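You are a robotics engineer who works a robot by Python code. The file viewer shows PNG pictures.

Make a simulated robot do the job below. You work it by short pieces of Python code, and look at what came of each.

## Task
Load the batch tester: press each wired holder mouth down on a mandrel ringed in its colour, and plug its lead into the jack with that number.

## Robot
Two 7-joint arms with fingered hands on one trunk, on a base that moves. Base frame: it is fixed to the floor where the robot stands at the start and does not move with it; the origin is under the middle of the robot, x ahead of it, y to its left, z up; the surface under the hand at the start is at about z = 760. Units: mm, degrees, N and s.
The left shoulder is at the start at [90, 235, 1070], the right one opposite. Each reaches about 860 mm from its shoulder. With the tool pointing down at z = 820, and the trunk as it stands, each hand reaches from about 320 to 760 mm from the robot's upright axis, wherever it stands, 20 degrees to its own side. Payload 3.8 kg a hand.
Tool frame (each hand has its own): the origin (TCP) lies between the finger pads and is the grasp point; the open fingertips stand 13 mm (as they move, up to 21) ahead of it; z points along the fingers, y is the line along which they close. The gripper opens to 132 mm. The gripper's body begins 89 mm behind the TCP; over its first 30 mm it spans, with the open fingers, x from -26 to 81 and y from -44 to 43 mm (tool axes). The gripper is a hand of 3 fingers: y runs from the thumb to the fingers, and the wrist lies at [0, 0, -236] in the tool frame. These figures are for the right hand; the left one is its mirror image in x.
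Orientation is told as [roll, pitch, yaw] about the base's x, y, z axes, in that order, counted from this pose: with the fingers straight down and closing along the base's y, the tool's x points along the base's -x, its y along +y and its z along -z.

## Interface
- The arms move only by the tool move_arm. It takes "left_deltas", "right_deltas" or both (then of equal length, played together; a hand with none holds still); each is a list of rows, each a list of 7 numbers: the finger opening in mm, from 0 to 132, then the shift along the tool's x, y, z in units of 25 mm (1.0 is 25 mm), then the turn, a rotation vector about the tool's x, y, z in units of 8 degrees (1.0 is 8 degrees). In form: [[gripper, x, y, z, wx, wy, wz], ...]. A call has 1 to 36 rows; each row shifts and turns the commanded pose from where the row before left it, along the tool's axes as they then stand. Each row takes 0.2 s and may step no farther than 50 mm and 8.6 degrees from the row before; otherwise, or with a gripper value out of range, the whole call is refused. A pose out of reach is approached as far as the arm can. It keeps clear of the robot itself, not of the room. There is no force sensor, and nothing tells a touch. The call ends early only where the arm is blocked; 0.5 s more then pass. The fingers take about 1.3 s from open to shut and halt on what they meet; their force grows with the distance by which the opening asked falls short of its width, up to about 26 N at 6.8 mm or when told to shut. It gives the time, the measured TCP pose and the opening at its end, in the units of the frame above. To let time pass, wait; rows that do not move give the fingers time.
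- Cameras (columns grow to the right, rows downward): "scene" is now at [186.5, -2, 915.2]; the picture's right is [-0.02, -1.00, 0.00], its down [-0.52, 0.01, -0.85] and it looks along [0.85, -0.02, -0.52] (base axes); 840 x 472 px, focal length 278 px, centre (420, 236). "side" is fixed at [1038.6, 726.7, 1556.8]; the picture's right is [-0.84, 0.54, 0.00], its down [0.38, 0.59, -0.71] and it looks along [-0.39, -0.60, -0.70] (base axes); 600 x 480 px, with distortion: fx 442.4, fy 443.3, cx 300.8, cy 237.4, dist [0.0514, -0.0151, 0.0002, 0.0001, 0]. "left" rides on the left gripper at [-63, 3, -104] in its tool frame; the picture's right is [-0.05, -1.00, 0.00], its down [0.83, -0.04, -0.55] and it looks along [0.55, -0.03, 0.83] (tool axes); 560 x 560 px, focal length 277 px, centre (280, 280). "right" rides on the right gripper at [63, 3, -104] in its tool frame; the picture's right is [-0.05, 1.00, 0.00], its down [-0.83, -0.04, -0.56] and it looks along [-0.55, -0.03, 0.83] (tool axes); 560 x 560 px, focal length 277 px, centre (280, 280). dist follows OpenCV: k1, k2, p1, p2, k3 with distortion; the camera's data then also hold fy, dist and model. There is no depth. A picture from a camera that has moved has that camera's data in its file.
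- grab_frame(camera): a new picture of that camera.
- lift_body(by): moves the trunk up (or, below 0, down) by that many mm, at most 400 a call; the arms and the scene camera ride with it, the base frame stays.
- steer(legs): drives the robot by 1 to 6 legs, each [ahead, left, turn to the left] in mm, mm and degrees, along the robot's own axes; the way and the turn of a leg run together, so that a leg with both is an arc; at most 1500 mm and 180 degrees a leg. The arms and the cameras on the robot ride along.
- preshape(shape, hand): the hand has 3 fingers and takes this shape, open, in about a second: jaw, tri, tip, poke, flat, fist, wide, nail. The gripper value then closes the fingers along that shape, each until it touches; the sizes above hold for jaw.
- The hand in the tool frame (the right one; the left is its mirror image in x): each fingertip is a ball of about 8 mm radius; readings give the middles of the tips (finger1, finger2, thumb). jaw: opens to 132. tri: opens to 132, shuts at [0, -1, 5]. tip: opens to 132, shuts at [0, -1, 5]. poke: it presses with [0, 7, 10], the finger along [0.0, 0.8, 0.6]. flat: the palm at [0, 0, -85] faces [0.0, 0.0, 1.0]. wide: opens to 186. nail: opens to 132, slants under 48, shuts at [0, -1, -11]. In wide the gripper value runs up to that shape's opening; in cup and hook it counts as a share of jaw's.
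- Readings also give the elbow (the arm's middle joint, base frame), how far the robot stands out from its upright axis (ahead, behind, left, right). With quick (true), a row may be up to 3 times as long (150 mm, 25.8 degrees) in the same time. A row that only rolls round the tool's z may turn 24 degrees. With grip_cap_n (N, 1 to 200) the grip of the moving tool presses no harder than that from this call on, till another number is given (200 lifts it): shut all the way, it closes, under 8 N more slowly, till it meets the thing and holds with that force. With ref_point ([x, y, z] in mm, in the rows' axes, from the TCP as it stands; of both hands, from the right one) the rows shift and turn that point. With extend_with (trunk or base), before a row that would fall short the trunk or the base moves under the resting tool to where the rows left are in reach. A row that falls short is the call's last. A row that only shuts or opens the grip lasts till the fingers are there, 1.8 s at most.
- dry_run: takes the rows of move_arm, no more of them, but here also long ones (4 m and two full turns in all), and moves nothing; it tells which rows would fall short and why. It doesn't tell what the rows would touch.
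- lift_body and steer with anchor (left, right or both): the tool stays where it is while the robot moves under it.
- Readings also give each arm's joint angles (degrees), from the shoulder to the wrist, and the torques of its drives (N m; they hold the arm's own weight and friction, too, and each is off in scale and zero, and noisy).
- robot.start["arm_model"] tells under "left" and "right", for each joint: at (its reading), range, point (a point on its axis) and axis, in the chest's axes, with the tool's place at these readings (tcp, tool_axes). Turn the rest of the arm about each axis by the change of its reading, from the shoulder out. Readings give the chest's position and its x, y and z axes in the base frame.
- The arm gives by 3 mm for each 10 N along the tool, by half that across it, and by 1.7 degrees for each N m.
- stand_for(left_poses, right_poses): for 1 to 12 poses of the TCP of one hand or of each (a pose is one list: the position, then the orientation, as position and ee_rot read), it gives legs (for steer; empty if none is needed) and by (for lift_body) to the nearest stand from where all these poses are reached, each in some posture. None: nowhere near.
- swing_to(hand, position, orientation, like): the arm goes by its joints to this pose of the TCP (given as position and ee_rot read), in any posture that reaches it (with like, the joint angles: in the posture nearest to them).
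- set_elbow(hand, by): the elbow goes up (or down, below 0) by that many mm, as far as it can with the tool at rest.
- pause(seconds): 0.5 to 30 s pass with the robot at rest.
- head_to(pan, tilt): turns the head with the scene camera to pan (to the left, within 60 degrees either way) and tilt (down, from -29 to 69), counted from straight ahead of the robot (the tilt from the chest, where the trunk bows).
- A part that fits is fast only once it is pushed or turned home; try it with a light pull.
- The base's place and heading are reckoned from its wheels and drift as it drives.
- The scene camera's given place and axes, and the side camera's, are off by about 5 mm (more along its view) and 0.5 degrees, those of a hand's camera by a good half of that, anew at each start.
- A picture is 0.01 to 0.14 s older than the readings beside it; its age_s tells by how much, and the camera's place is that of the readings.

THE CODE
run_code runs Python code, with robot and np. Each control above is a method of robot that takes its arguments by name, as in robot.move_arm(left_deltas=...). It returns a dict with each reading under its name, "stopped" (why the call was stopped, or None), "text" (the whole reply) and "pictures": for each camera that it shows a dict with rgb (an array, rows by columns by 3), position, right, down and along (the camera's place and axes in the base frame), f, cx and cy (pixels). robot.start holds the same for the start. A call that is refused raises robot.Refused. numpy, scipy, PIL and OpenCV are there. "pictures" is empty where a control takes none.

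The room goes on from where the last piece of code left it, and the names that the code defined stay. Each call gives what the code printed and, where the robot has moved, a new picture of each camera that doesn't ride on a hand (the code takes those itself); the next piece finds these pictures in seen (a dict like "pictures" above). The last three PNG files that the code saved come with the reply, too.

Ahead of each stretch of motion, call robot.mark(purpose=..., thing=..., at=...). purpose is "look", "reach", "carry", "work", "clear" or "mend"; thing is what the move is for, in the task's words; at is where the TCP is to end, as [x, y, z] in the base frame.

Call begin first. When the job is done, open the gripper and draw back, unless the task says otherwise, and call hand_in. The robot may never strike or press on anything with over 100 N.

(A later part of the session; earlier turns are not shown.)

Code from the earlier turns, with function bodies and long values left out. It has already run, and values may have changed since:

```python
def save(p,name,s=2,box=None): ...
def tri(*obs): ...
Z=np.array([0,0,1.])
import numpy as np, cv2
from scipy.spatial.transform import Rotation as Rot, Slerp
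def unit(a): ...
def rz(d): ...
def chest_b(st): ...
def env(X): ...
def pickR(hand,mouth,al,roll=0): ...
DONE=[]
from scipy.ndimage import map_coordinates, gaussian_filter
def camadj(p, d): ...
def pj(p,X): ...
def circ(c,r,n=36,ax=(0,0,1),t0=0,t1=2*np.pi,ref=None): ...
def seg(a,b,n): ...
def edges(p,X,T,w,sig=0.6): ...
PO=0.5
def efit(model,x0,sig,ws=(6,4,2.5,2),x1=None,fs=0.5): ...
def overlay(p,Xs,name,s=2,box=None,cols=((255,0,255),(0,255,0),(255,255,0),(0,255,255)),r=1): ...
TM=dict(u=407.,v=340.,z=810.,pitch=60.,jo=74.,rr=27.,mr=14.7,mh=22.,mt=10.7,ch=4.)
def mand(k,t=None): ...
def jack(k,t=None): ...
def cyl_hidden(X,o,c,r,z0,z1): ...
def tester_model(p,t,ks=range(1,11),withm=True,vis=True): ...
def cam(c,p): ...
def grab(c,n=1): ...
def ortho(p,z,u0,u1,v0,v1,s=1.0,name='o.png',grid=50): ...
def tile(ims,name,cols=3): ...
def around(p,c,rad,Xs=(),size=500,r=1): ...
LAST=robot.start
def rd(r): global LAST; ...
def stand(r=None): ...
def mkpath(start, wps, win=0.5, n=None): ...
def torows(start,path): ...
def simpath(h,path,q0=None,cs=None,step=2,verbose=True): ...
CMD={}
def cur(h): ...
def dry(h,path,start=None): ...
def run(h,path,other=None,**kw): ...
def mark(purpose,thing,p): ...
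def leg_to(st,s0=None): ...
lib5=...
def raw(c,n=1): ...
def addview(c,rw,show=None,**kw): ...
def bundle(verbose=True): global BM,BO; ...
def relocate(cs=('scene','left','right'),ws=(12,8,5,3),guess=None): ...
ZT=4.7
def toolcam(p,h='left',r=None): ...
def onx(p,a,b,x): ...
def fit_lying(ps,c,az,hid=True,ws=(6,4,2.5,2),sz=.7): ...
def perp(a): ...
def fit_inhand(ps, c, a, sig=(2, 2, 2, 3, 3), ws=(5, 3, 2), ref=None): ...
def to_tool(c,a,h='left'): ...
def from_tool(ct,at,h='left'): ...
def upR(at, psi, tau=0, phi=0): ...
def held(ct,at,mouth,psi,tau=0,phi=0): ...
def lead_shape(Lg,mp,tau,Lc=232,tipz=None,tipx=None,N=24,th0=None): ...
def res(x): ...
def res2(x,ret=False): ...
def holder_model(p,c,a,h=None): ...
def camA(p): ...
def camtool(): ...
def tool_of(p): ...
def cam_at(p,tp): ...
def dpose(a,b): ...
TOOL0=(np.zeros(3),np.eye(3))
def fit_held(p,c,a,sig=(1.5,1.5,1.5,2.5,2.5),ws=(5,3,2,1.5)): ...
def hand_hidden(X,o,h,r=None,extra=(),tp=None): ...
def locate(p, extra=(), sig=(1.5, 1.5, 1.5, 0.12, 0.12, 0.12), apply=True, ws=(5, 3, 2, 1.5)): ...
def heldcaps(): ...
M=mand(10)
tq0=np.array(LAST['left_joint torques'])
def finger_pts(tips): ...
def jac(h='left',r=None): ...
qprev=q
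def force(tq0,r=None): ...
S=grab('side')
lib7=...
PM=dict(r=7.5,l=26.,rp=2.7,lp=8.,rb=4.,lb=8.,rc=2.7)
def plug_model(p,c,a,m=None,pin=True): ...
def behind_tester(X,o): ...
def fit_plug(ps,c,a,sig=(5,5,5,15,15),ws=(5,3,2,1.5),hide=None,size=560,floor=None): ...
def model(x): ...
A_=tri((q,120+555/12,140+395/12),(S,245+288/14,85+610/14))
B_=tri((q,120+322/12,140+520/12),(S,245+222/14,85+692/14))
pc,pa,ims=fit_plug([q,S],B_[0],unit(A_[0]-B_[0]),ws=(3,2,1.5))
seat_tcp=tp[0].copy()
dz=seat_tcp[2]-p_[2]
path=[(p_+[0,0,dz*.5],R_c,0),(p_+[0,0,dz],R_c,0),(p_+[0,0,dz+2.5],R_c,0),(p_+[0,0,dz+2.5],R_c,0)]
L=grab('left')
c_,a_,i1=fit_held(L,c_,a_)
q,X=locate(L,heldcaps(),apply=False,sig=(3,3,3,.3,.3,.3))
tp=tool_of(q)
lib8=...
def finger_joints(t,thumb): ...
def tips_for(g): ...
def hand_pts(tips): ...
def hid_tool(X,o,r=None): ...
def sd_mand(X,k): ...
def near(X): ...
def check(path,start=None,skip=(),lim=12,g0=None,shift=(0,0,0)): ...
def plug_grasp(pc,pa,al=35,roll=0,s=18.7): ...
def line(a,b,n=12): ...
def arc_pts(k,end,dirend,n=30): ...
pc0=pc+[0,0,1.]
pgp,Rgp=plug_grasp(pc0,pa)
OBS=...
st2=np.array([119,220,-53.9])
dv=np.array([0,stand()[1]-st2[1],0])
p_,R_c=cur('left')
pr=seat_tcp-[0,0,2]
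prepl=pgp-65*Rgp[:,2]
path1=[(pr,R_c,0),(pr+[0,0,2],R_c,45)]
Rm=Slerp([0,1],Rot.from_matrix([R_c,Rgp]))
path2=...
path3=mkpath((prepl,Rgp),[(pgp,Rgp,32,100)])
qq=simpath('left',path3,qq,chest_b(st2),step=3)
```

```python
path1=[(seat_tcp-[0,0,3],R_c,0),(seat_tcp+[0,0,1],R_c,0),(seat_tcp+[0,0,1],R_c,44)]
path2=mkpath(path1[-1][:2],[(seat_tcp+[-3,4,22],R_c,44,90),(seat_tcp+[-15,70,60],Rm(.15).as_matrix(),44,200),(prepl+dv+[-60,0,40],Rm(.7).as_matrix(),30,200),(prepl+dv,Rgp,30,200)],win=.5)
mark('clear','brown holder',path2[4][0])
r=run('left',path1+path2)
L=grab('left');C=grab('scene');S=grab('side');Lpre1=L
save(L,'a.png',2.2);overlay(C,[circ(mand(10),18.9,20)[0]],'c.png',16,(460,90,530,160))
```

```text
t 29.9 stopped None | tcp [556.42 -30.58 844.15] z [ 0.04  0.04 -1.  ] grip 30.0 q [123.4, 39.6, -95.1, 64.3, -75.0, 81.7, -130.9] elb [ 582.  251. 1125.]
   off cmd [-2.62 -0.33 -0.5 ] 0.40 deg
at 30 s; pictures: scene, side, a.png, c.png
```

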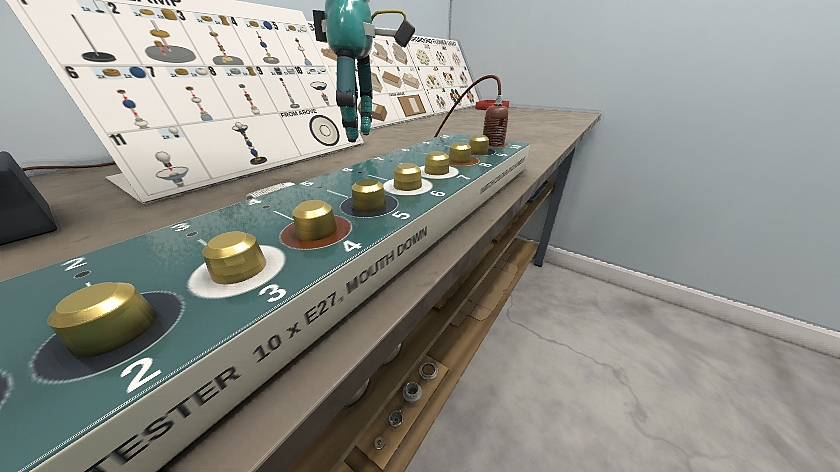

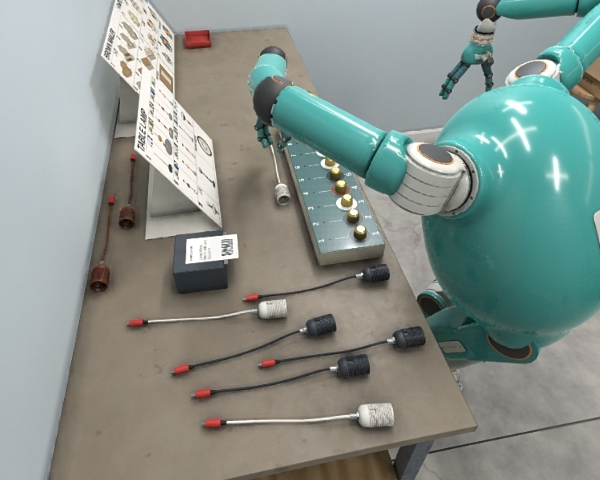

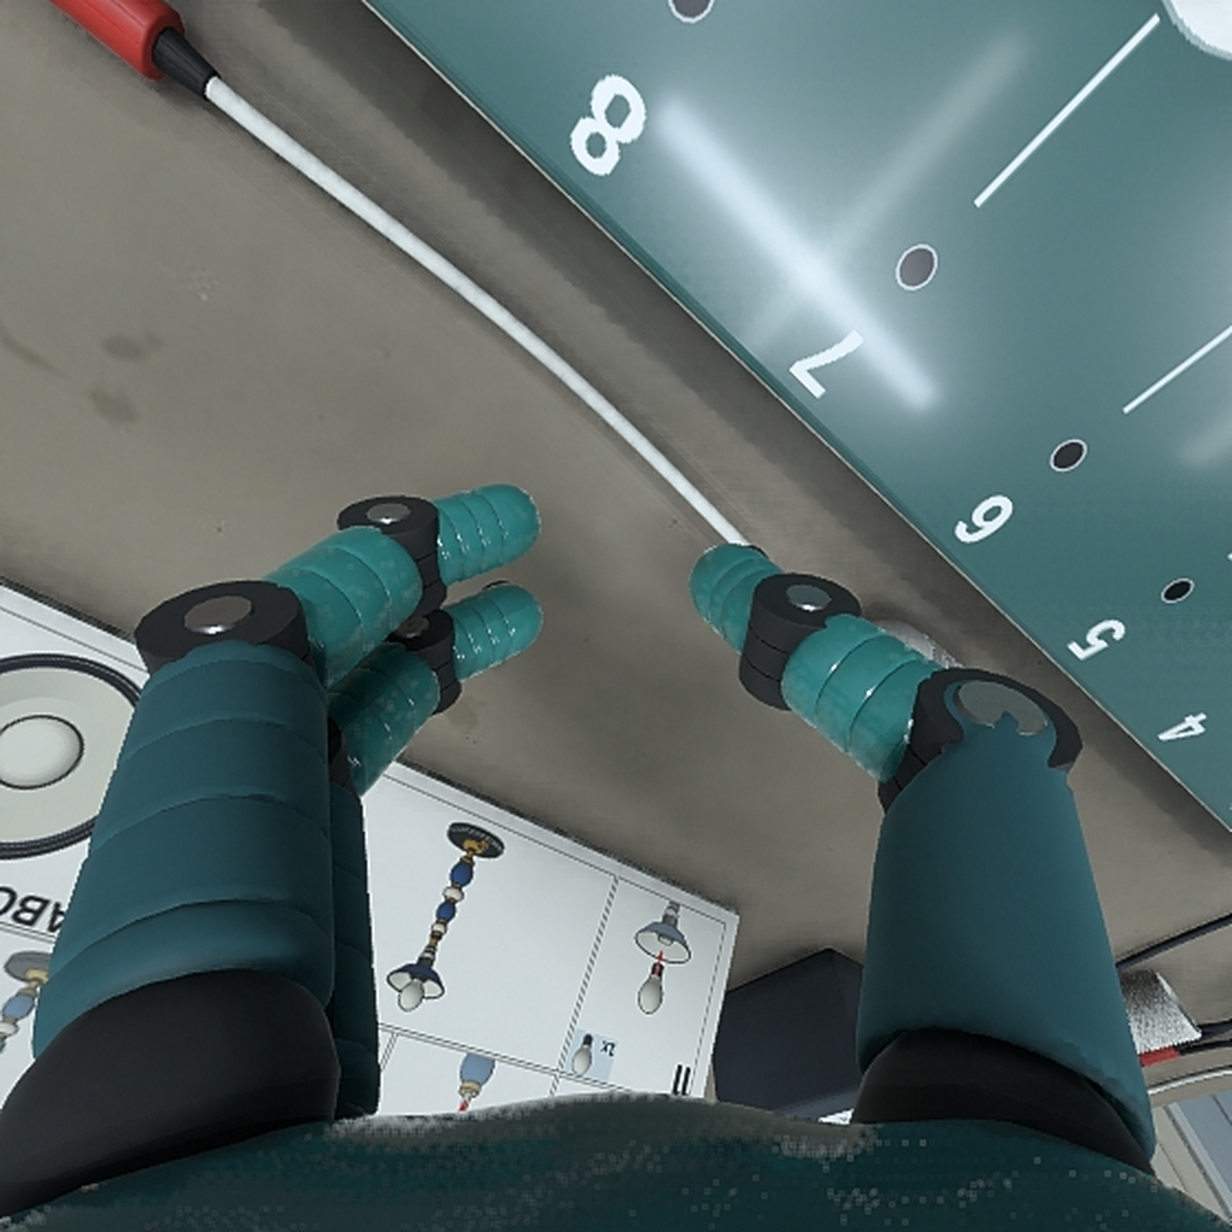

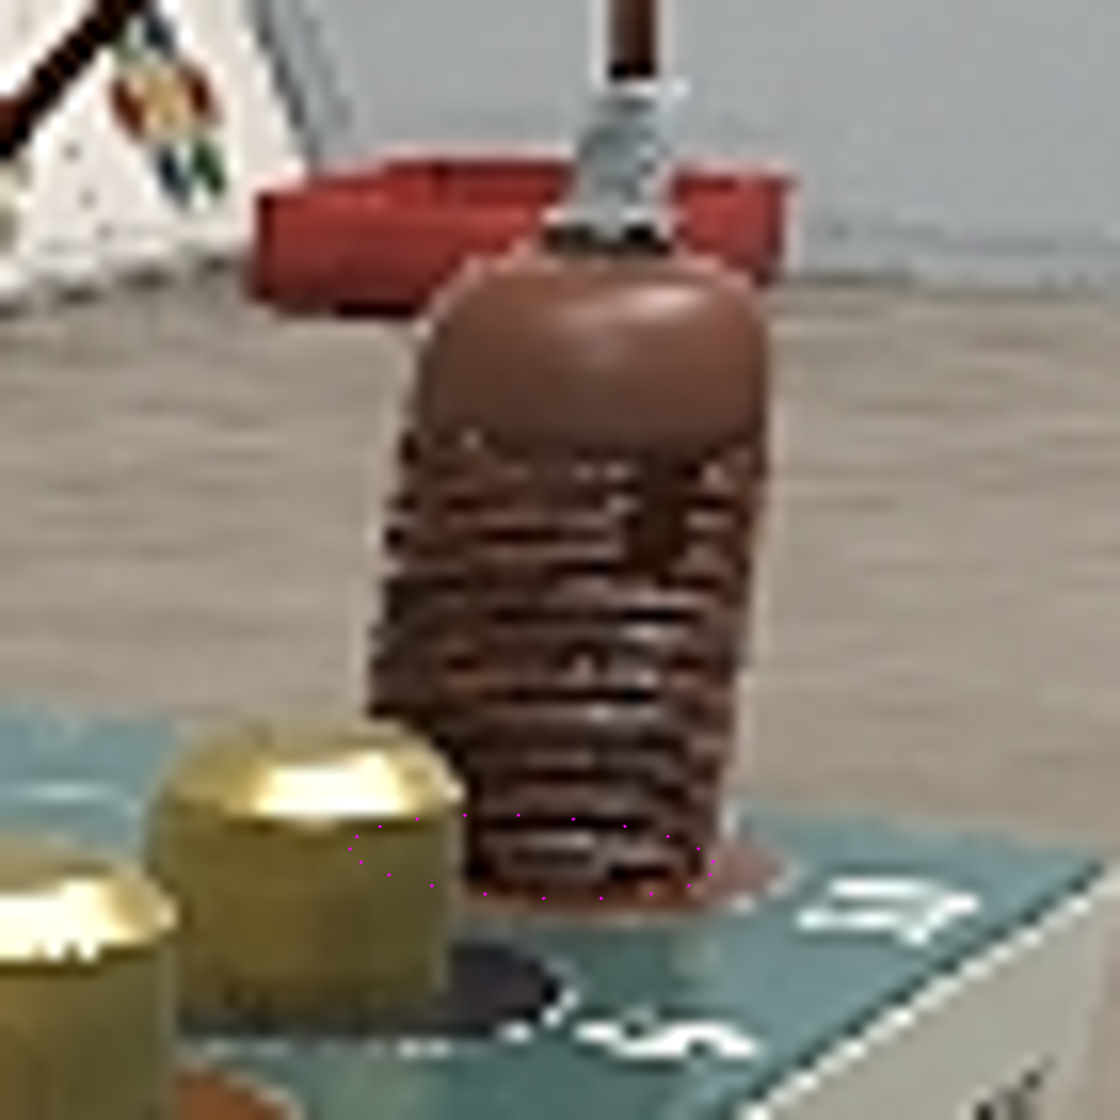

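```python
def fitview(p,ws=(4,2.5,2),hands=('left','right'),extra=(),sig=(4,4,4,.6,.6,.6),r=None):
    X,T,W=tester_model(p,TM)
    for h in hands: W[hand_hidden(X,p['position'],h,r,extra)]=0
    x=pj(p,X);Hh,Ww=p['rgb'].shape[:2];k=(W>0)&((X-p['position'])@p['along']>20)&(x[:,0]>0)&(x[:,0]<Ww)&(x[:,1]>0)&(x[:,1]<Hh);X,T,W=X[k],T[k],W[k]
    edges(p,X[:2],T[:2],2)
    d,sd=efit(lambda d:[(camadj(p,d),X,T,W)],np.zeros(6),sig,ws)
    q=camadj(p,d);e=edges(q,X,T,2);res=((pj(q,X)-e[0])*e[1]).sum(1);w=e[2]*W/(1+(res/.5)**2)
    J=np.stack([((pj(camadj(q,np.eye(6)[i]*.01),X)-pj(q,X))*e[1]).sum(1)/.01*w for i in range(6)],1)
    return q,J.T@J/1.0,X,d,float(np.median(np.abs(res[e[2]>.5])))
src=lib5[lib5.index('def bundle'):lib5.index('def relocate')].replace('[.35,.35,.35,.08,.08,.08]','[1.,1.,1.,.1,.1,.1]');exec(src)
ims=[];addview('left',raw('left'),ims,ws=(7,4,2.5,2));addview('scene',raw('scene'));bundle()
q,X=locate(grab('left'),ws=(7,4,2,1.5))
tile([overlay(q,[X],None,5,(300,0,560,300))],'a.png')
st_before=stand();cmd_rel={h:(rz(-st_before[2])@(cur(h)[0]-[*st_before[:2],0]),rz(-st_before[2])@cur(h)[1]) for h in ('left','right')}
print(st_before,leg_to([st_before[0],st_before[1]-dv[1],st_before[2]]))
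mark('reach','plug of the brown holder',pgp)
r=rd(robot.steer(legs=[leg_to([st_before[0],st_before[1]-dv[1],st_before[2]])]));print({k:v for k,v in r.items() if 'cut' in k},r['stopped'],stand());CMD.clear()
L=grab('left');C=grab('scene');X,T,W=tester_model(C,TM);overlay(C,[X[W>0]],'b.png',2);X,T,W=tester_model(L,TM);overlay(L,[X[W>0],plug_model(L,pc,pa)[0]],'c.png',2)
```

```text
left n 54 d [ 1.18  0.3   2.11  0.1  -0.1   0.14] med 0.25
scene n 510 d [-0.59 -0.28 -0.31 -0.06  0.15 -0.07] med 0.25
left [ 0.19 -0.17 -0.31  0.04 -0.03  0.03] [0.93 0.94 1.11 0.14 0.13 0.12]
right [-2.48  2.19  1.35  0.08  0.13 -0.04] [1.19 1.15 1.32 0.13 0.12 0.12]
scene [-2.53 -1.49 -4.94  0.05 -0.12 -0.13] [1.21 1.07 1.21 0.08 0.12 0.09]
dz -0.21893490622200854 1.101587756144266 stand change [ 0.66  0.61 -0.02] res [1.2 1.3 0.9 0.5 1.3 2.1 1.2 1.3 0.8]
locate n 44 true-cmd [-1.07 -1.75  0.44 -0.04  0.04  0.11] pic-cmd [-0.92 -1.31  0.39] sd [0.28 0.38 0.33]
[118.93 417.96 -54.01] [159.62160763108184, -115.9241651232882, 0.0]
{} None [123.57 218.95 -53.71]
at 32 s; pictures: scene, side, a.png, b.png, c.png
```

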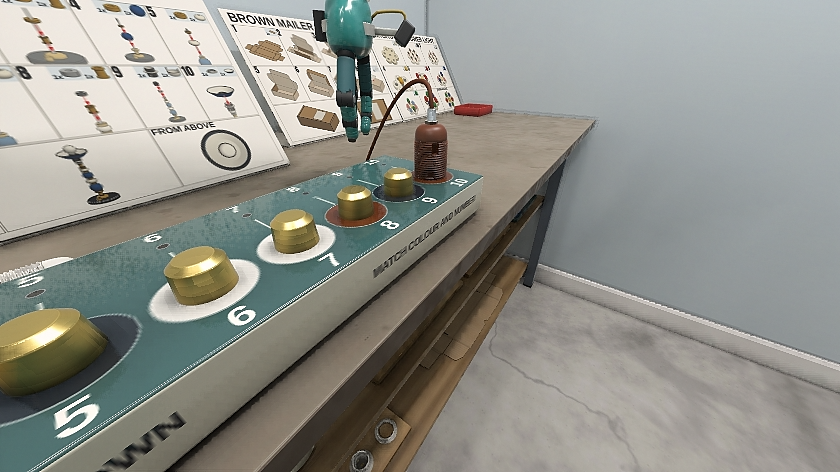

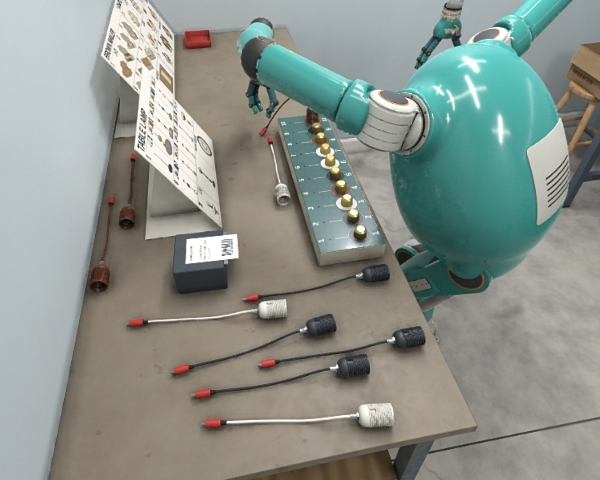

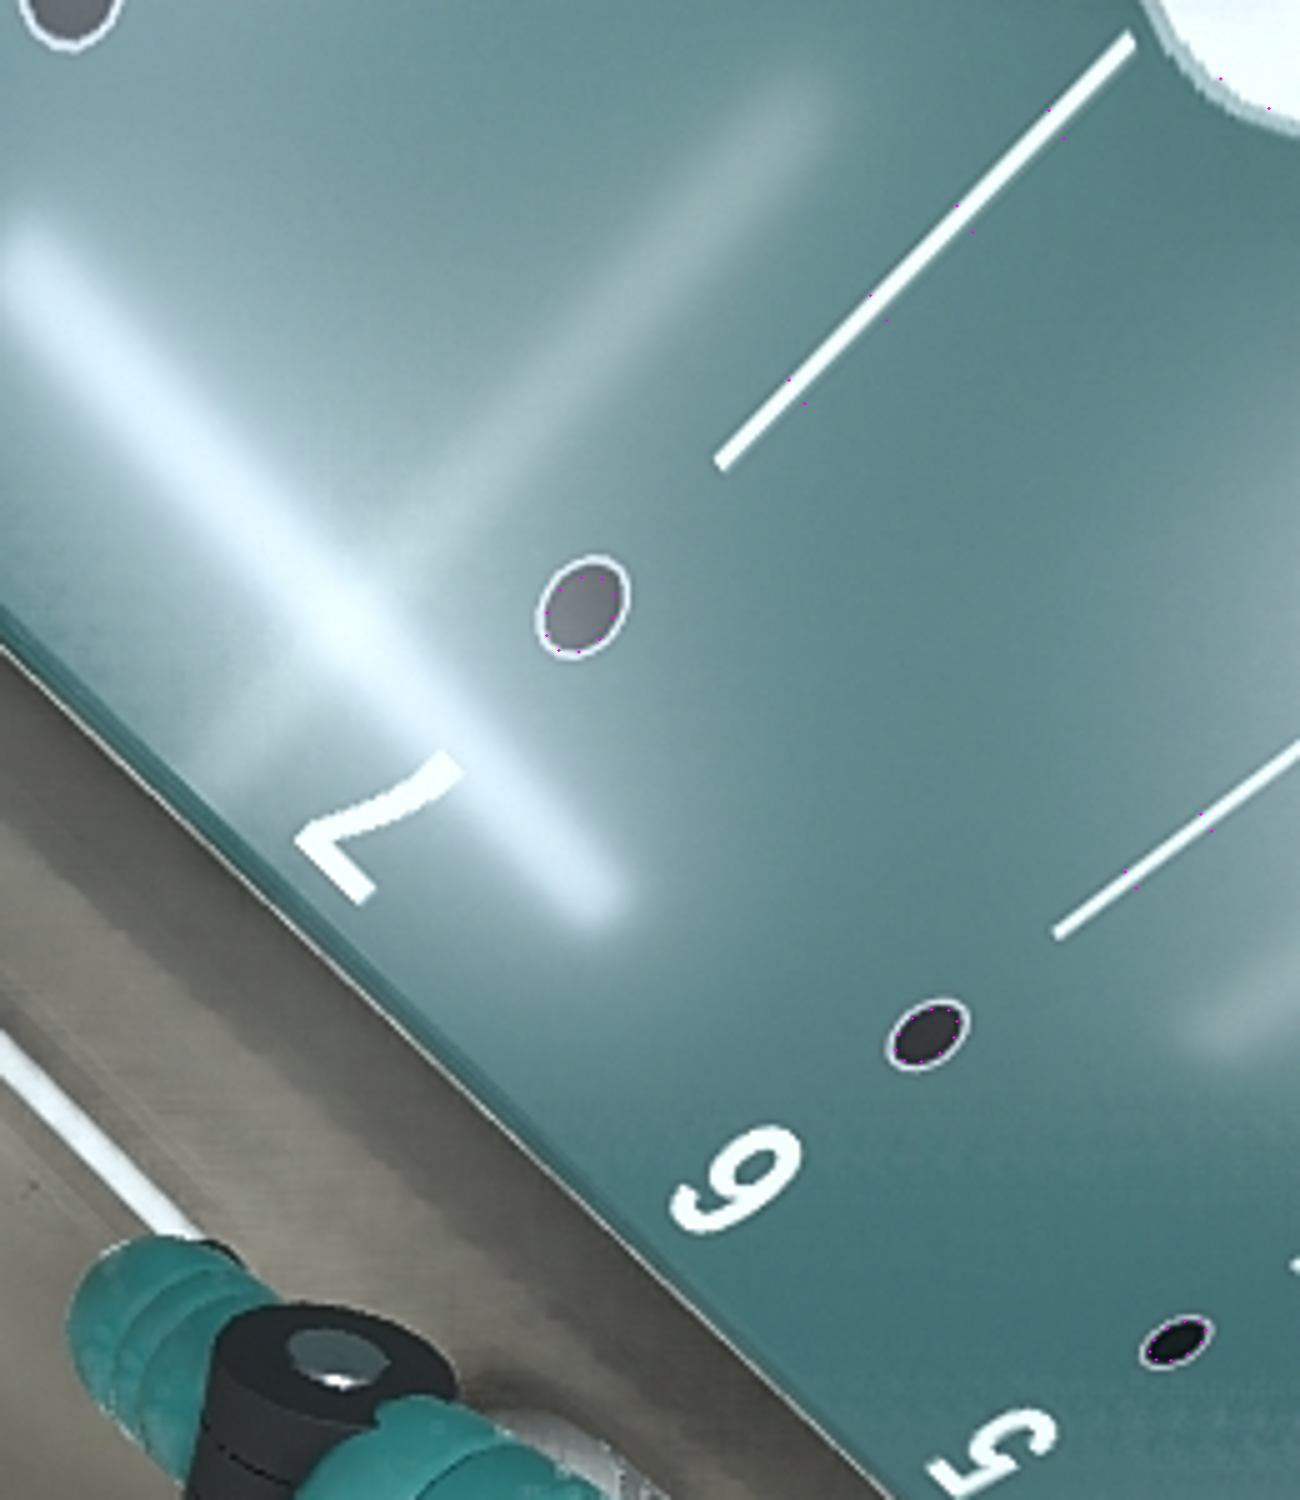

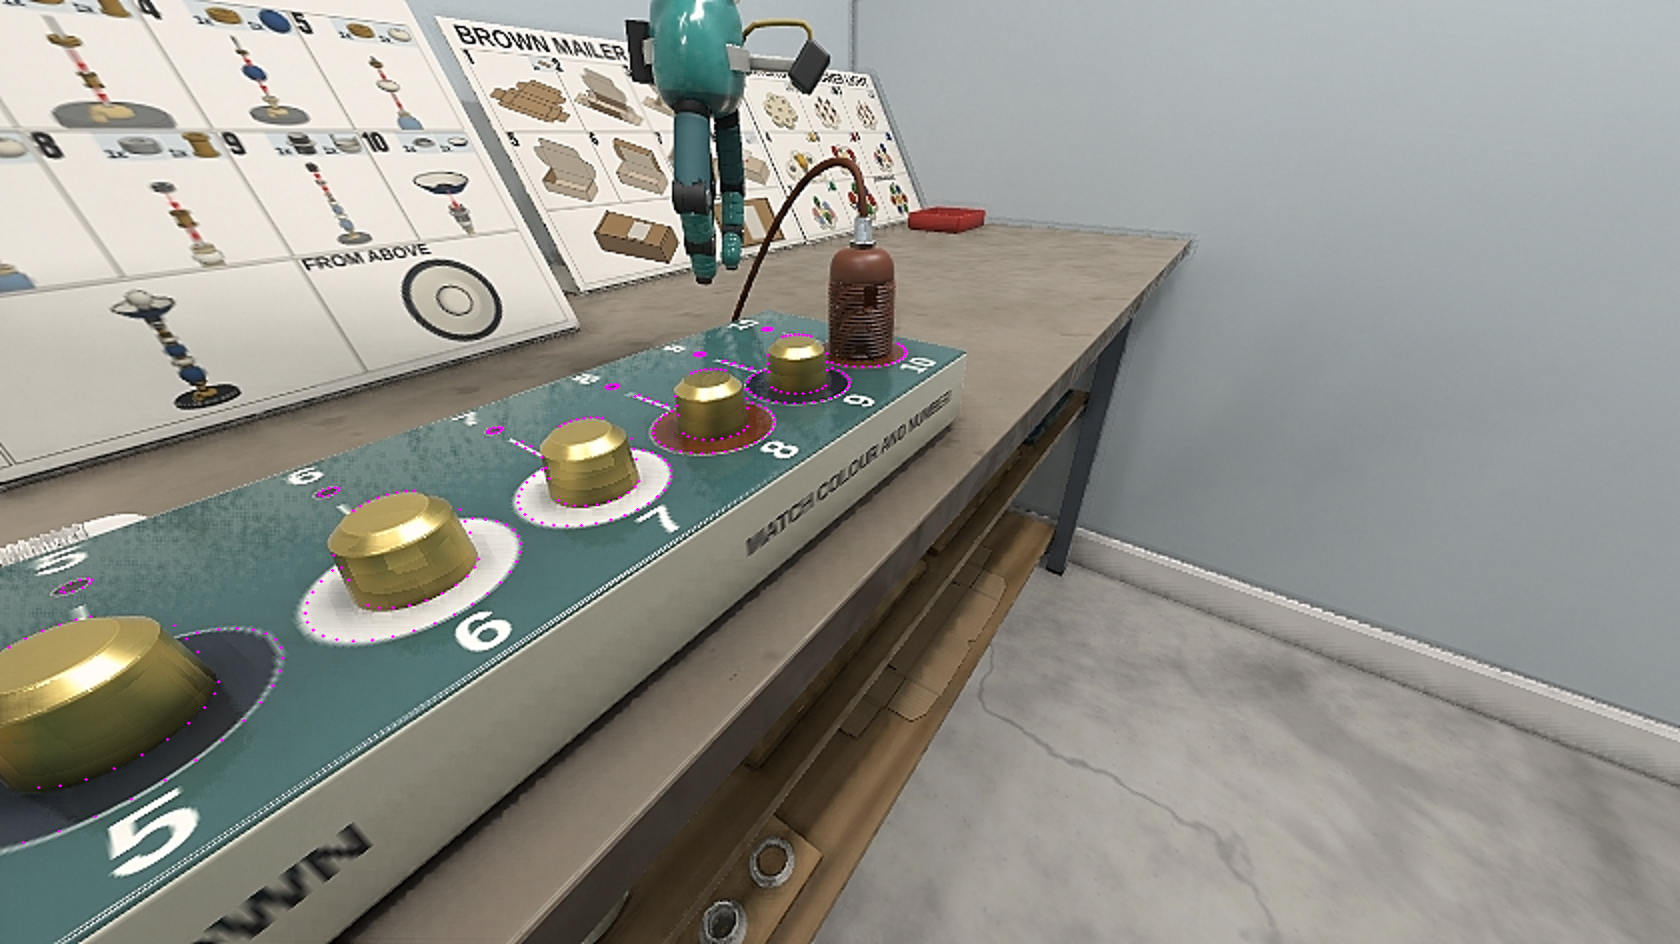

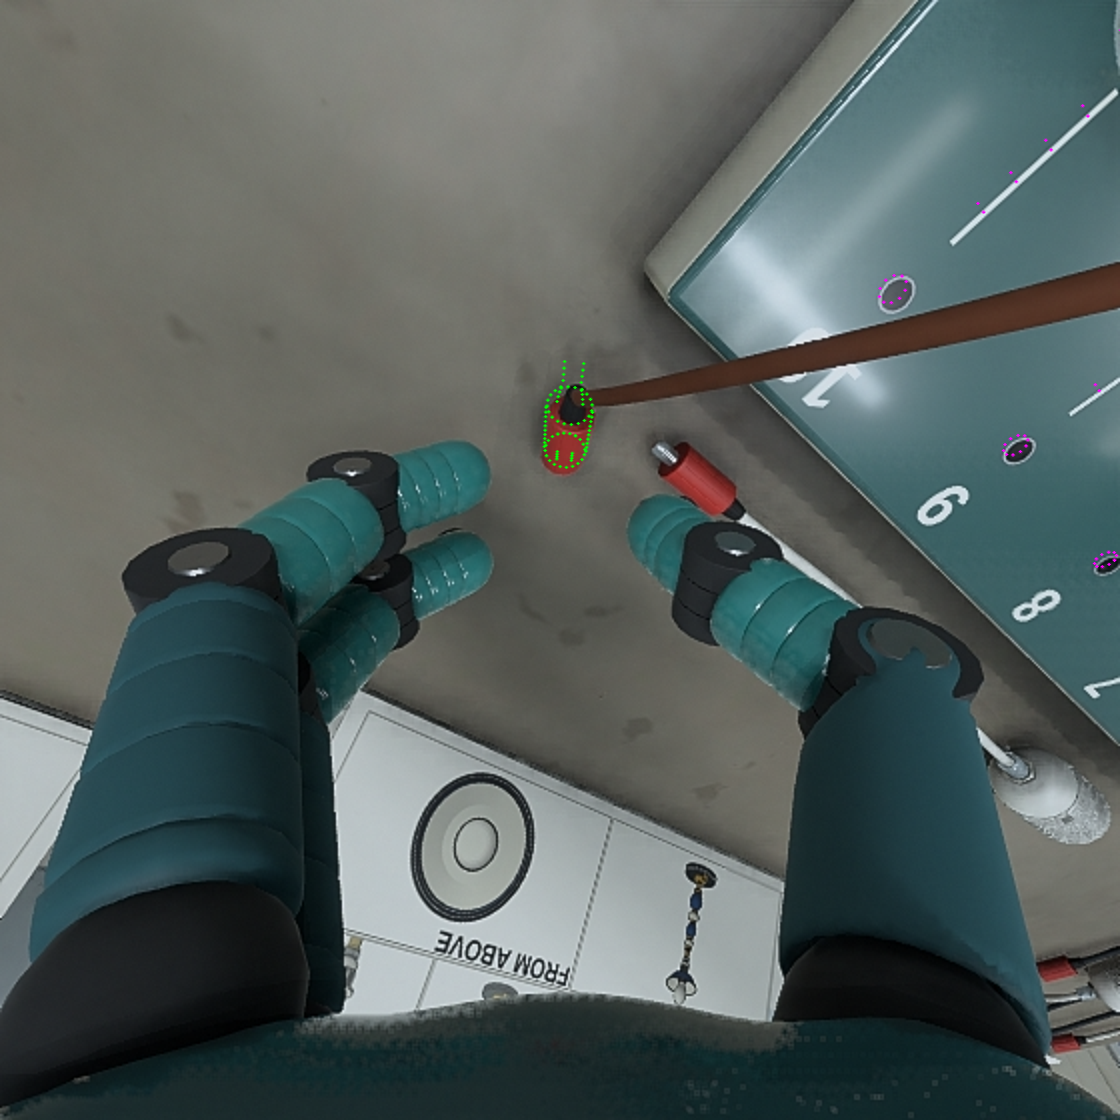

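```python
lib9=r'''
def edges(p,X,T,w,sig=0.6):
    rid=np.linalg.norm(T,axis=1)>1.5
    x=pj(p,X);t=pj(p,X+0.2*T)-x;t/=np.linalg.norm(t,axis=1,keepdims=True)+1e-9;n=np.stack([-t[:,1],t[:,0]],1)
    key='sm%.1f'%sig
    if key not in p: p[key]=gaussian_filter(np.sqrt(p['rgb'].astype(float))*16,(sig,sig,0))
    im=p[key];s=np.arange(-w-2,w+2.01,.25);prof=0
    for o in (-1,0,1):
        Q=x[:,None]+s[None,:,None]*n[:,None]+o*t[:,None]*np.where(rid,.6,1)[:,None,None]
        prof=prof+np.stack([map_coordinates(im[...,c],[Q[...,1]-PO,Q[...,0]-PO],order=1,mode='nearest') for c in range(3)],-1)/3
    g=np.linalg.norm(prof[:,10:-6]-prof[:,6:-10],axis=-1);ss=s[8:-8]
    lum=prof.sum(-1)/3**.5;gr=np.minimum(lum[:,8:-8]-lum[:,:-16],lum[:,8:-8]-lum[:,16:])*.3+(lum[:,8:-8]-(lum[:,:-16]+lum[:,16:])/2)*.7
    g=np.where(rid[:,None],np.maximum(gr,0)*.6,g)
    i=(g*np.exp(-.5*(ss/(1.5*w))**2)).argmax(1);ar=np.arange(len(i));gm=g[ar,i]
    j=np.clip(i,1,len(ss)-2);den=g[ar,j-1]-2*g[ar,j]+g[ar,j+1];sub=np.clip(np.where(den<-1e-6,.5*(g[ar,j-1]-g[ar,j+1])/np.minimum(den,-1e-6),0),-.6,.6)*.25
    Hh,Ww=im.shape[:2];ok=(x[:,0]>3)&(x[:,0]<Ww-4)&(x[:,1]>3)&(x[:,1]<Hh-4)&(i>0)&(i<len(ss)-1)&((X-p['position'])@p['along']>5)
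    return x+(ss[i]+sub)[:,None]*n,n,np.clip(gm/15,0,1)*ok
def tester_model(p,t,ks=range(1,11),withm=True,vis=True):
    Xs=[];Ts=[];Ws=[]
    def add(XT,w=1,ridge=False): Xs.append(XT[0]);Ts.append(XT[1]*(2 if ridge else 1));Ws.append(np.full(len(XT[0]),float(w)))
    for k in ks:
        c=mand(k,t);d=jack(k,t)-p['position'];sc=p['f']/np.linalg.norm(d)*abs(unit(d)[2])
        if k in (3,6,7): add(circ(c,t['rw'],48),.6)
        else: add(circ(c,t['rr'],48),.8,True)
        if sc>.9: add(circ(jack(k,t),t['rj'],16),1,True)
        else: add(circ(jack(k,t),2.9,8),.7)
        add(seg(c+[31,0,0],c+[59,0,0],8),1,True)
    X=np.concatenate(Xs);W=np.concatenate(Ws)
    if vis:
        for k in range(1,11):
            r,h=(22,64) if k in DONE else (t['mr']+1,t['mh'])
            W[cyl_hidden(X,p['position'],mand(k,t),r,t['z'],t['z']+h)]=0
        for k in PLUGGED: W[cyl_hidden(X,p['position'],jack(k,t),9,t['z']-1.4,t['z']+30)]=0
    Ws=[W]
    if withm:
        for k in ks:
            c=mand(k,t);v=p['position']-c;v[2]=0;w=0 if k in DONE else .6
            add(circ(c,t['mr'],10,ref=v,t0=-1.3,t1=1.3),w)
            add(circ(c+[0,0,t['mh']],t['mt'],8,ref=v,t0=2.2,t1=2*np.pi-2.2),w*.6)
            s=unit(np.cross(v,Z))
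            for sg in (-1,1): add(seg(c+sg*s*t['mr']+[0,0,4],c+sg*s*t['mr']+[0,0,t['mh']-t['ch']-1],3),w*(np.linalg.norm(v)>100))
    return np.concatenate(Xs),np.concatenate(Ts),np.concatenate(Ws)
'''
open('lib9.py','w').write(lib9);exec(lib9)
PLUGGED=[];TM.update(rw=27.,rr=26.7,rj=3.55)
Rw=relocate(cs=('scene','left'),ws=(5,3,2))
ims=[]
for c in Rw: addview(c,Rw[c],ims)
bundle();print(stand())
CMD['left']=tool_of(cam('left',Rw['left']))
L=grab('left');q,X=locate(L);Lp2=q
ortho(q,809.4,425,525,-245,-60,9,'a.png',10)
S=grab('side');C=grab('scene')
pc,pa,ims=fit_plug([qprev,q,S],pc,pa,ws=(4,2.5,1.5));tile(ims,'b.png')
```

```text
drift [ 0.37 -1.25 -0.08] [0.12 0.07 0.04]
scene n 376 d [-0.03 -0.65 -0.24 -0.11 -0.04 -0.21] med 0.26
left n 51 d [ 0.03 -0.56  2.42  0.33  0.32  0.14] med 0.14
left [ 0.18 -0.33 -0.11  0.08 -0.02  0.03] [0.88 0.91 1.09 0.14 0.13 0.12]
right [-2.42  2.45  1.3   0.07  0.14 -0.04] [1.16 1.14 1.3  0.13 0.12 0.12]
scene [-2.63 -1.87 -4.83  0.04 -0.12 -0.16] [1.13 1.02 1.13 0.07 0.12 0.09]
dz -0.428951777334277 1.0901936704899304 stand change [-0.45  0.51  0.07] res [1.2 1.3 1.1 0.4 1.4 2.1 1.3 1.  0.7 0.9 1.3]
[123.52 218.28 -53.73]
locate n 47 true-cmd [-0.25  0.12 -1.33 -0.02  0.04 -0.  ] pic-cmd [0. 0. 0.] sd [0.31 0.42 0.46]
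plug mid [ 566.87 -222.25  770.96] axis [-0.72 -0.44  0.54] az -149 el 33 tip [ 581.99 -213.05  759.67] sd [0.22 0.13 0.24 0.67 0.56]
at 32 s; pictures: a.png, b.png
```

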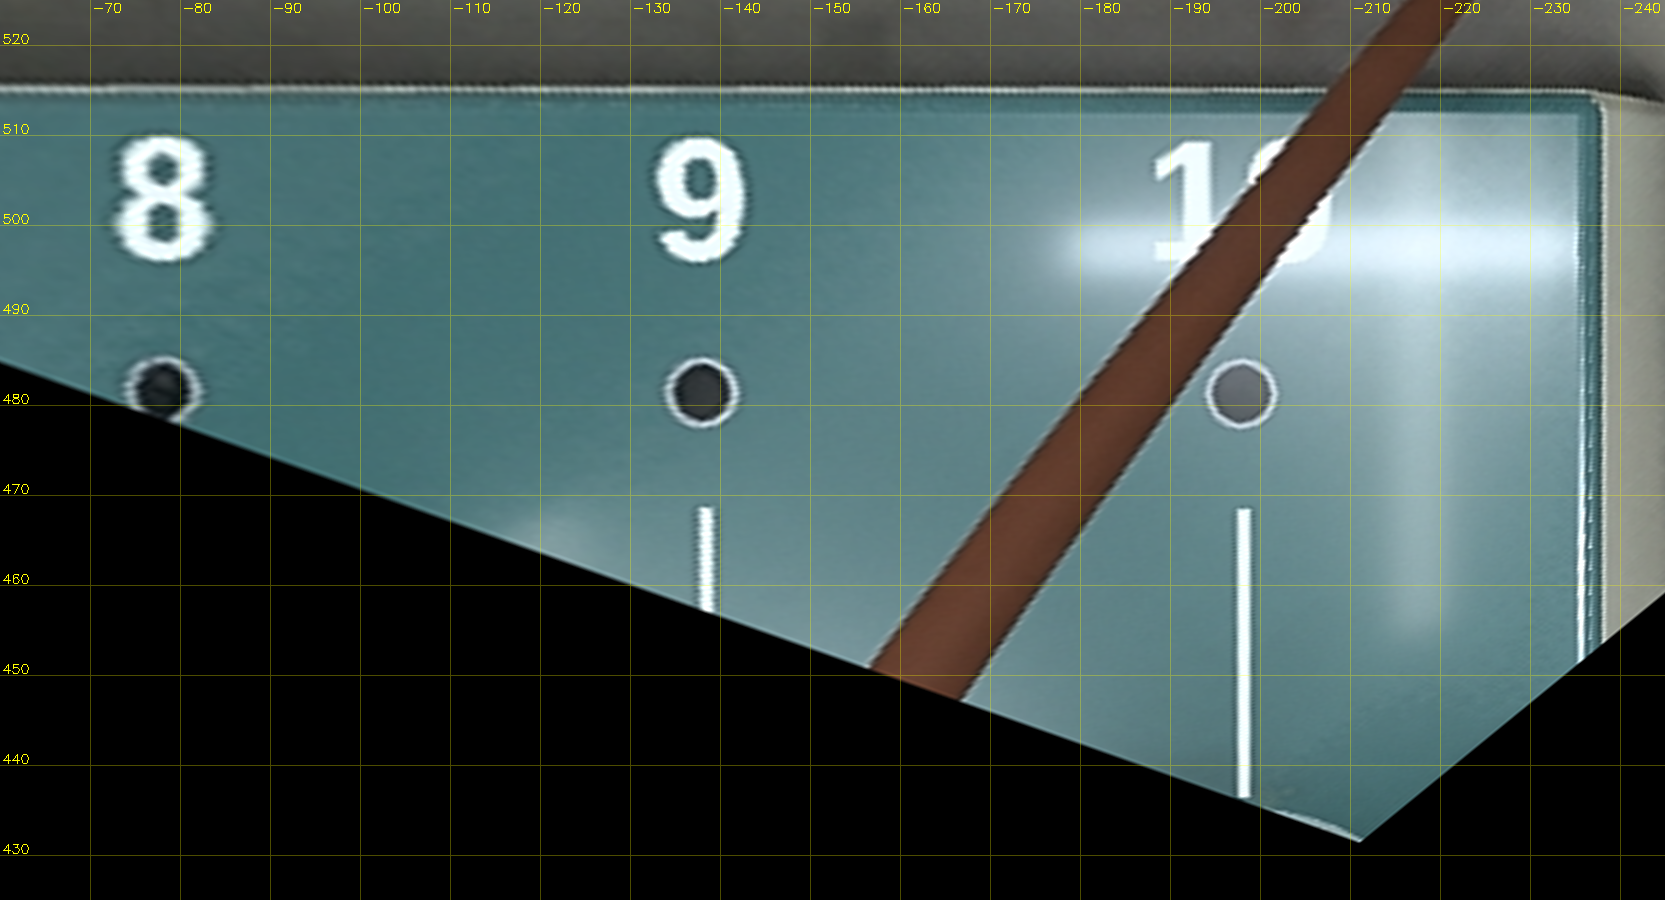

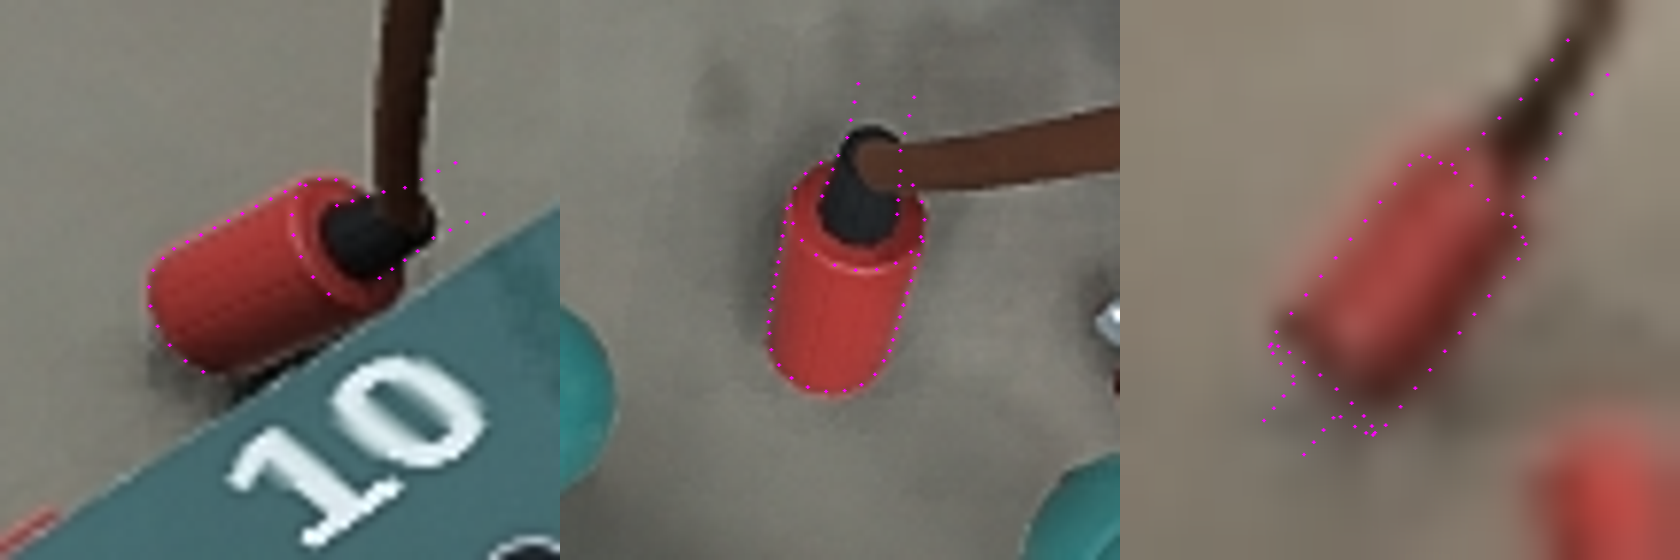

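```python
src=lib7[lib7.index('def plug_model'):lib7.index('def behind_tester')]
src='\n'.join(l for l in src.split('\n') if "m['rc']" not in l);exec(src)
src=lib9[lib9.index('def tester_model'):].replace("    X=np.concatenate(Xs);W=np.concatenate(Ws)\n","    add(seg([515.0,-230,t['z']],[515.0,370,t['z']],60),.6*(p['position'][0]<512 and p['position'][2]>860 and p['f']<300 and p['cx']<300),True)\n    X=np.concatenate(Xs);W=np.concatenate(Ws)\n");exec(src)
pc0=pc+[0,0,.7];pgp,Rgp=plug_grasp(pc0,pa,35,0,18.7);print(pgp,cur('left')[0])
path=mkpath(cur('left'),[(pgp-28*Rgp[:,2],Rgp,26,110),(pgp,Rgp,26,60)],win=.4);check(path)
path+=[(pgp,Rgp,26),(pgp,Rgp,0)]
mark('reach','plug of the brown holder',pgp)
r=run('left',path);print(r['left_fingertips'])
def fit_held_plug(p,c,a,sig=(2,2,2,8,8),ws=(6,4,2,1.5)):
    p=cam_at(p,TOOL0);e1,e2=perp(a);edges(p,*circ(c,5,2),2)
    def ca(x):
        a2=unit(a+np.radians(x[3])*e1+np.radians(x[4])*e2);return c+16*a+x[:3]-16*a2,a2
    def model(x):
        X,T,W=plug_model(p,*ca(x));return [(p,X,T,W*k)]
    x=np.zeros(5)
    for it in range(2):
        c1,a1=ca(x);k=~hid_tool(plug_model(p,c1,a1)[0],p['position']);x,sd=efit(model,np.zeros(5),sig,ws if it==0 else (2,1.5),x)
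    c2,a2=ca(x);print('plug in hand',c2,a2,'alpha %.1f'%np.degrees(np.arcsin(-a2[2])),'s=18.7 at',c2+18.7*a2,'sd',sd)
    _,X,T,W=model(x)[0];return c2,a2,around(p,c2+13*a2,26,[X[W>0],(c2-PM['lp']*a2)[None]],800,r=1.5)
L=grab('left');Lg1=L
pct,pat,im=fit_held_plug(L,Rgp.T@(pc0-pgp),Rgp.T@pa)
tile([overlay(L,[],None,1.6),im],'a.png')
```

```text
[ 562.59 -224.85  779.43] [ 561.88 -229.83  843.79]
hand clearance {'lead': (9.5, 4, [-12, 21, 5]), 'W3': (-0.2, 5, [0, -22, 4]), 'table': (6.1, 5, [-12, 21, 5]), 'tester': (9.6, 5, [-11, -57, -35])}
t 34.5 stopped None | tcp [ 560.52 -225.16  780.47] z [ 0.04  0.02 -1.  ] grip 8.0 q [117.6, 38.8, -95.9, 65.4, -78.7, 75.6, -134.7] elb [ 590.   59. 1092.]
   off cmd [-2.07 -0.31  1.04] 0.15 deg
[[-11.9, 10.8, 5.5], [12.3, 11.6, 5.2], [0.5, -12.6, 3.4]]
plug in hand [15.18 -2.38 15.86] [-0.81  0.11 -0.57] alpha 35.0 s=18.7 at [ 0.   -0.3   5.13] sd [0.99 0.15 1.45 1.11 0.81]
at 34 s; pictures: scene, side, a.png
```

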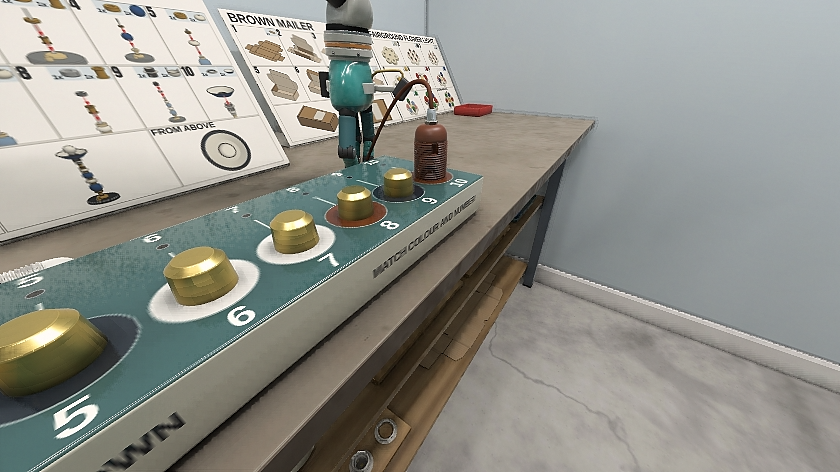

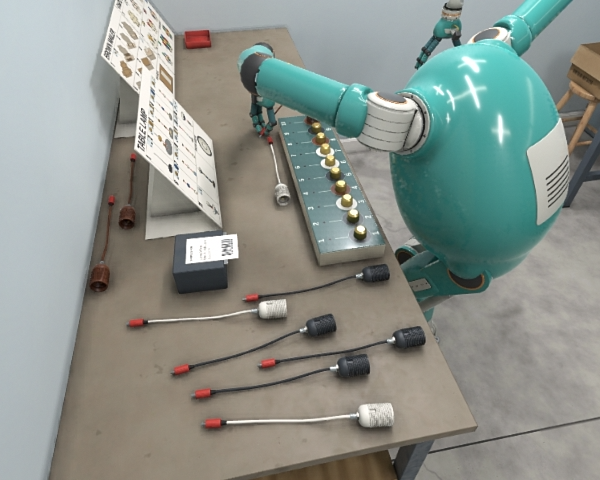

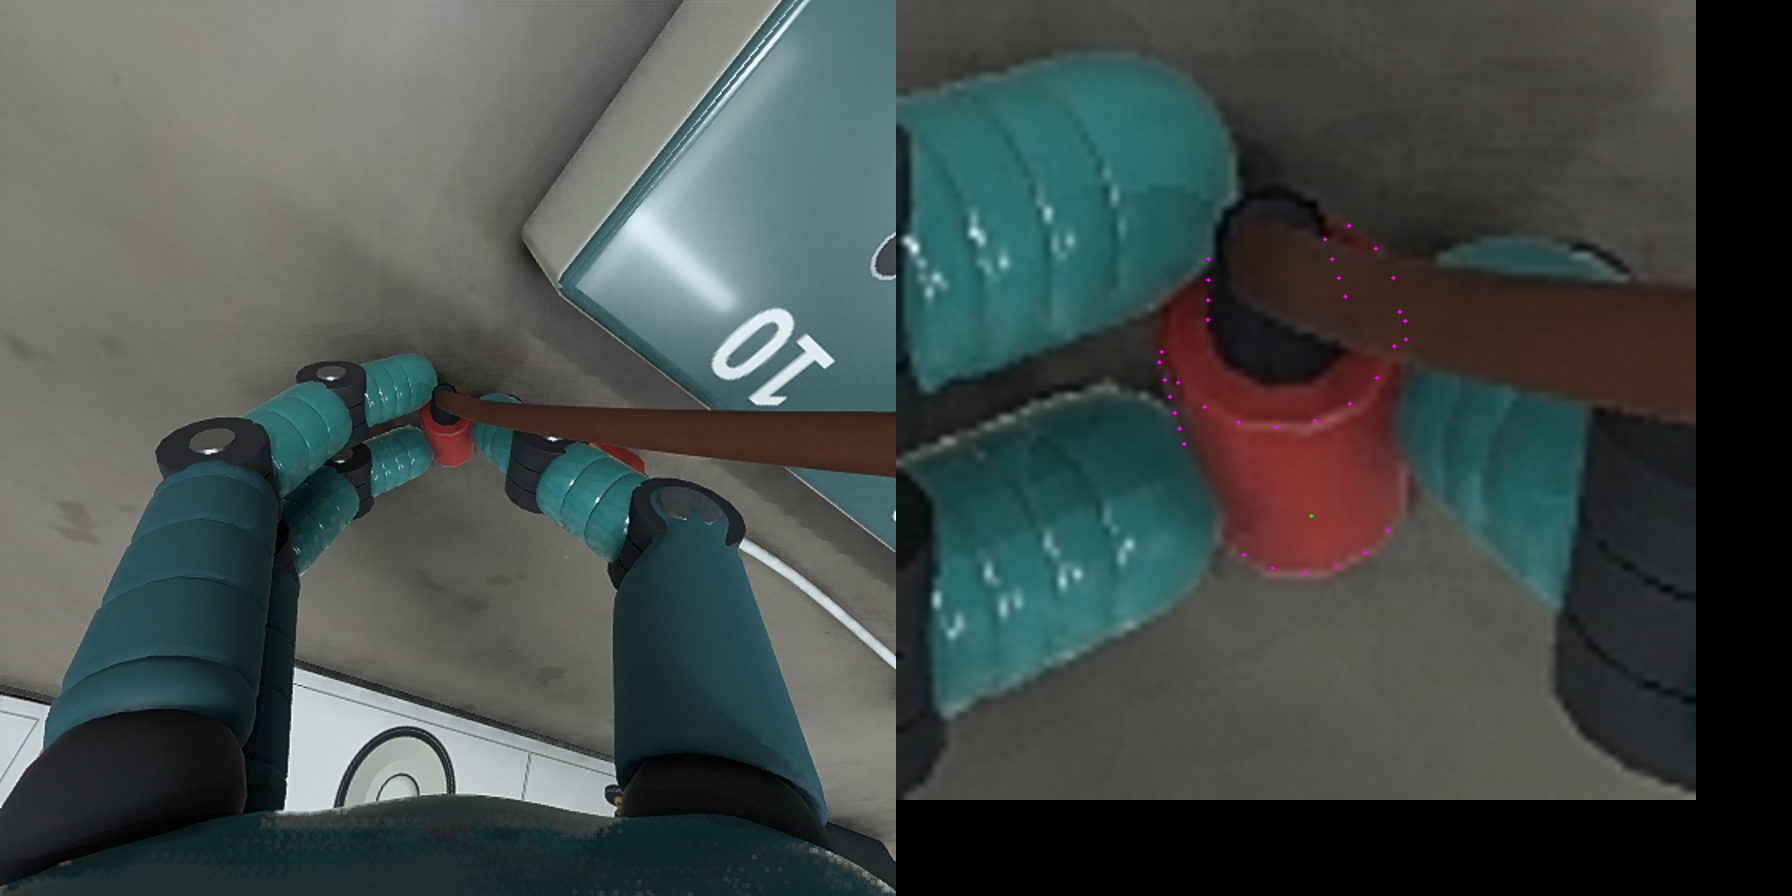

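```python
J=jack(10);OBS.pop('lead',None)
def heldp(tip,psi,tau=0,phi=0): return held(pct-PM['lp']*pat,pat,tip,psi,tau,phi)
hov=heldp(J+[0,0,9],-108)
Rm=Slerp([0,1],Rot.from_matrix([Rgp,hov[1]]))
wps=[(pgp+[0,0,35],Rm(.08).as_matrix(),0,120),(pgp+[-20,4,75],Rm(.45).as_matrix(),0,150),(hov[0]+[12,-4,22],Rm(.95).as_matrix(),0,150),(*hov,0,60)]
path=mkpath(cur('left'),wps,win=.5);check(path+[(*heldp(J-[0,0,8],-108),0)]);simpath('left',path,step=4)
print('tip',[np.round(p+R@(pct-8*pat)).tolist() for p,R,g in path[::2]])
t=robot.dry_run(left_deltas=torows(cur('left'),path))['text'];print(t);assert t.startswith('every')
mark('carry','plug of the brown holder',heldp(J-[0,0,8],-108)[0])
r=run('left',path);print(r['left_fingertips'])
L=grab('left');C=grab('scene');S=grab('side')
pct,pat,im=fit_held_plug(L,pct,pat)
def plugcaps():
    p,R=cur('left');return [(p+R@(pct+pat*3),p+R@(pct+pat*30),8.5)]
q,X=locate(L,plugcaps(),apply=False);tp=tool_of(q)
print('tip-J',tp[0]+tp[1]@(pct-8*pat)-J,'axis',tp[1]@pat)
tile([overlay(q,[X,J[None]],None,1.6),im],'a.png')
c_=tp[0]+tp[1]@pct;a_=tp[1]@pat
tile([around(C,J+[0,0,20],40,[plug_model(C,c_,a_)[0],circ(J,3.55,12)[0]],800),around(S,J+[0,0,60],130,[],800)],'b.png')
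```

```text
hand clearance {'table': (7.2, 0, [-12, 12, 5]), 'tester': (2.0, 14, [12, 12, 5]), 'W3': (8.1, 0, [0, -13, 4])}
3 [ 555. -223.  829.] [ 119.   50.  -91.   79.  -77.   68. -127.] e0.0 ('arcs', 'cam', 26) [ 627.  103. 1117.]
7 [ 522. -211.  861.] [ 112.   68.  -86.  104.  -86.   42. -102.] e0.1 ('arcs', 'cam', 3) [ 672.  195. 1112.]
11 [ 487. -196.  856.] [  88.   71.  -68.  120. -123.   31.  -69.] e0.0 ('arcs', 'cam', 21) [ 685.  248. 1039.]
13 [ 483. -194.  848.] [  86.   71.  -67.  121. -127.   31.  -66.] e0.0 ('arcs', 'cam', 24) [ 684.  250. 1028.]
tip [[580.0, -210.0, 763.0], [576.0, -211.0, 793.0], [560.0, -211.0, 815.0], [539.0, -209.0, 829.0], [513.0, -204.0, 835.0], [492.0, -200.0, 834.0], [482.0, -198.0, 820.0]]
every row is in reach
left fingertips at the last pose, as now bent (base frame): [[389.0, -375.0, 856.0], [400.0, -366.0, 837.0], [378.0, -353.0, 844.0]]
t 37.7 stopped None | tcp [ 481.14 -194.09  848.27] z [-0.25 -0.78 -0.58] grip 8.5 q [96.0, 72.6, -79.4, 121.5, -133.6, 26.7, -55.1] elb [ 687.  240. 1060.]
   off cmd [-1.74  0.13  0.19] 0.35 deg
[[-11.9, 10.8, 5.5], [12.3, 11.6, 5.2], [-0.2, -10.6, 2.9]]
plug in hand [14.69 -1.79 16.58] [-0.82  0.1  -0.57] alpha 34.7 s=18.7 at [-0.57  0.1   5.94] sd [1.04 0.18 1.46 1.41 0.98]
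locate n 101 true-cmd [ 0.74  0.72  0.98  0.02 -0.02 -0.08] pic-cmd [0.14 0.2  3.06] sd [0.3  0.33 0.29]
tip-J [ 1.05 -0.29 10.03] axis [-0.01 -0.    1.  ]
at 38 s; pictures: scene, side, a.png, b.png
```

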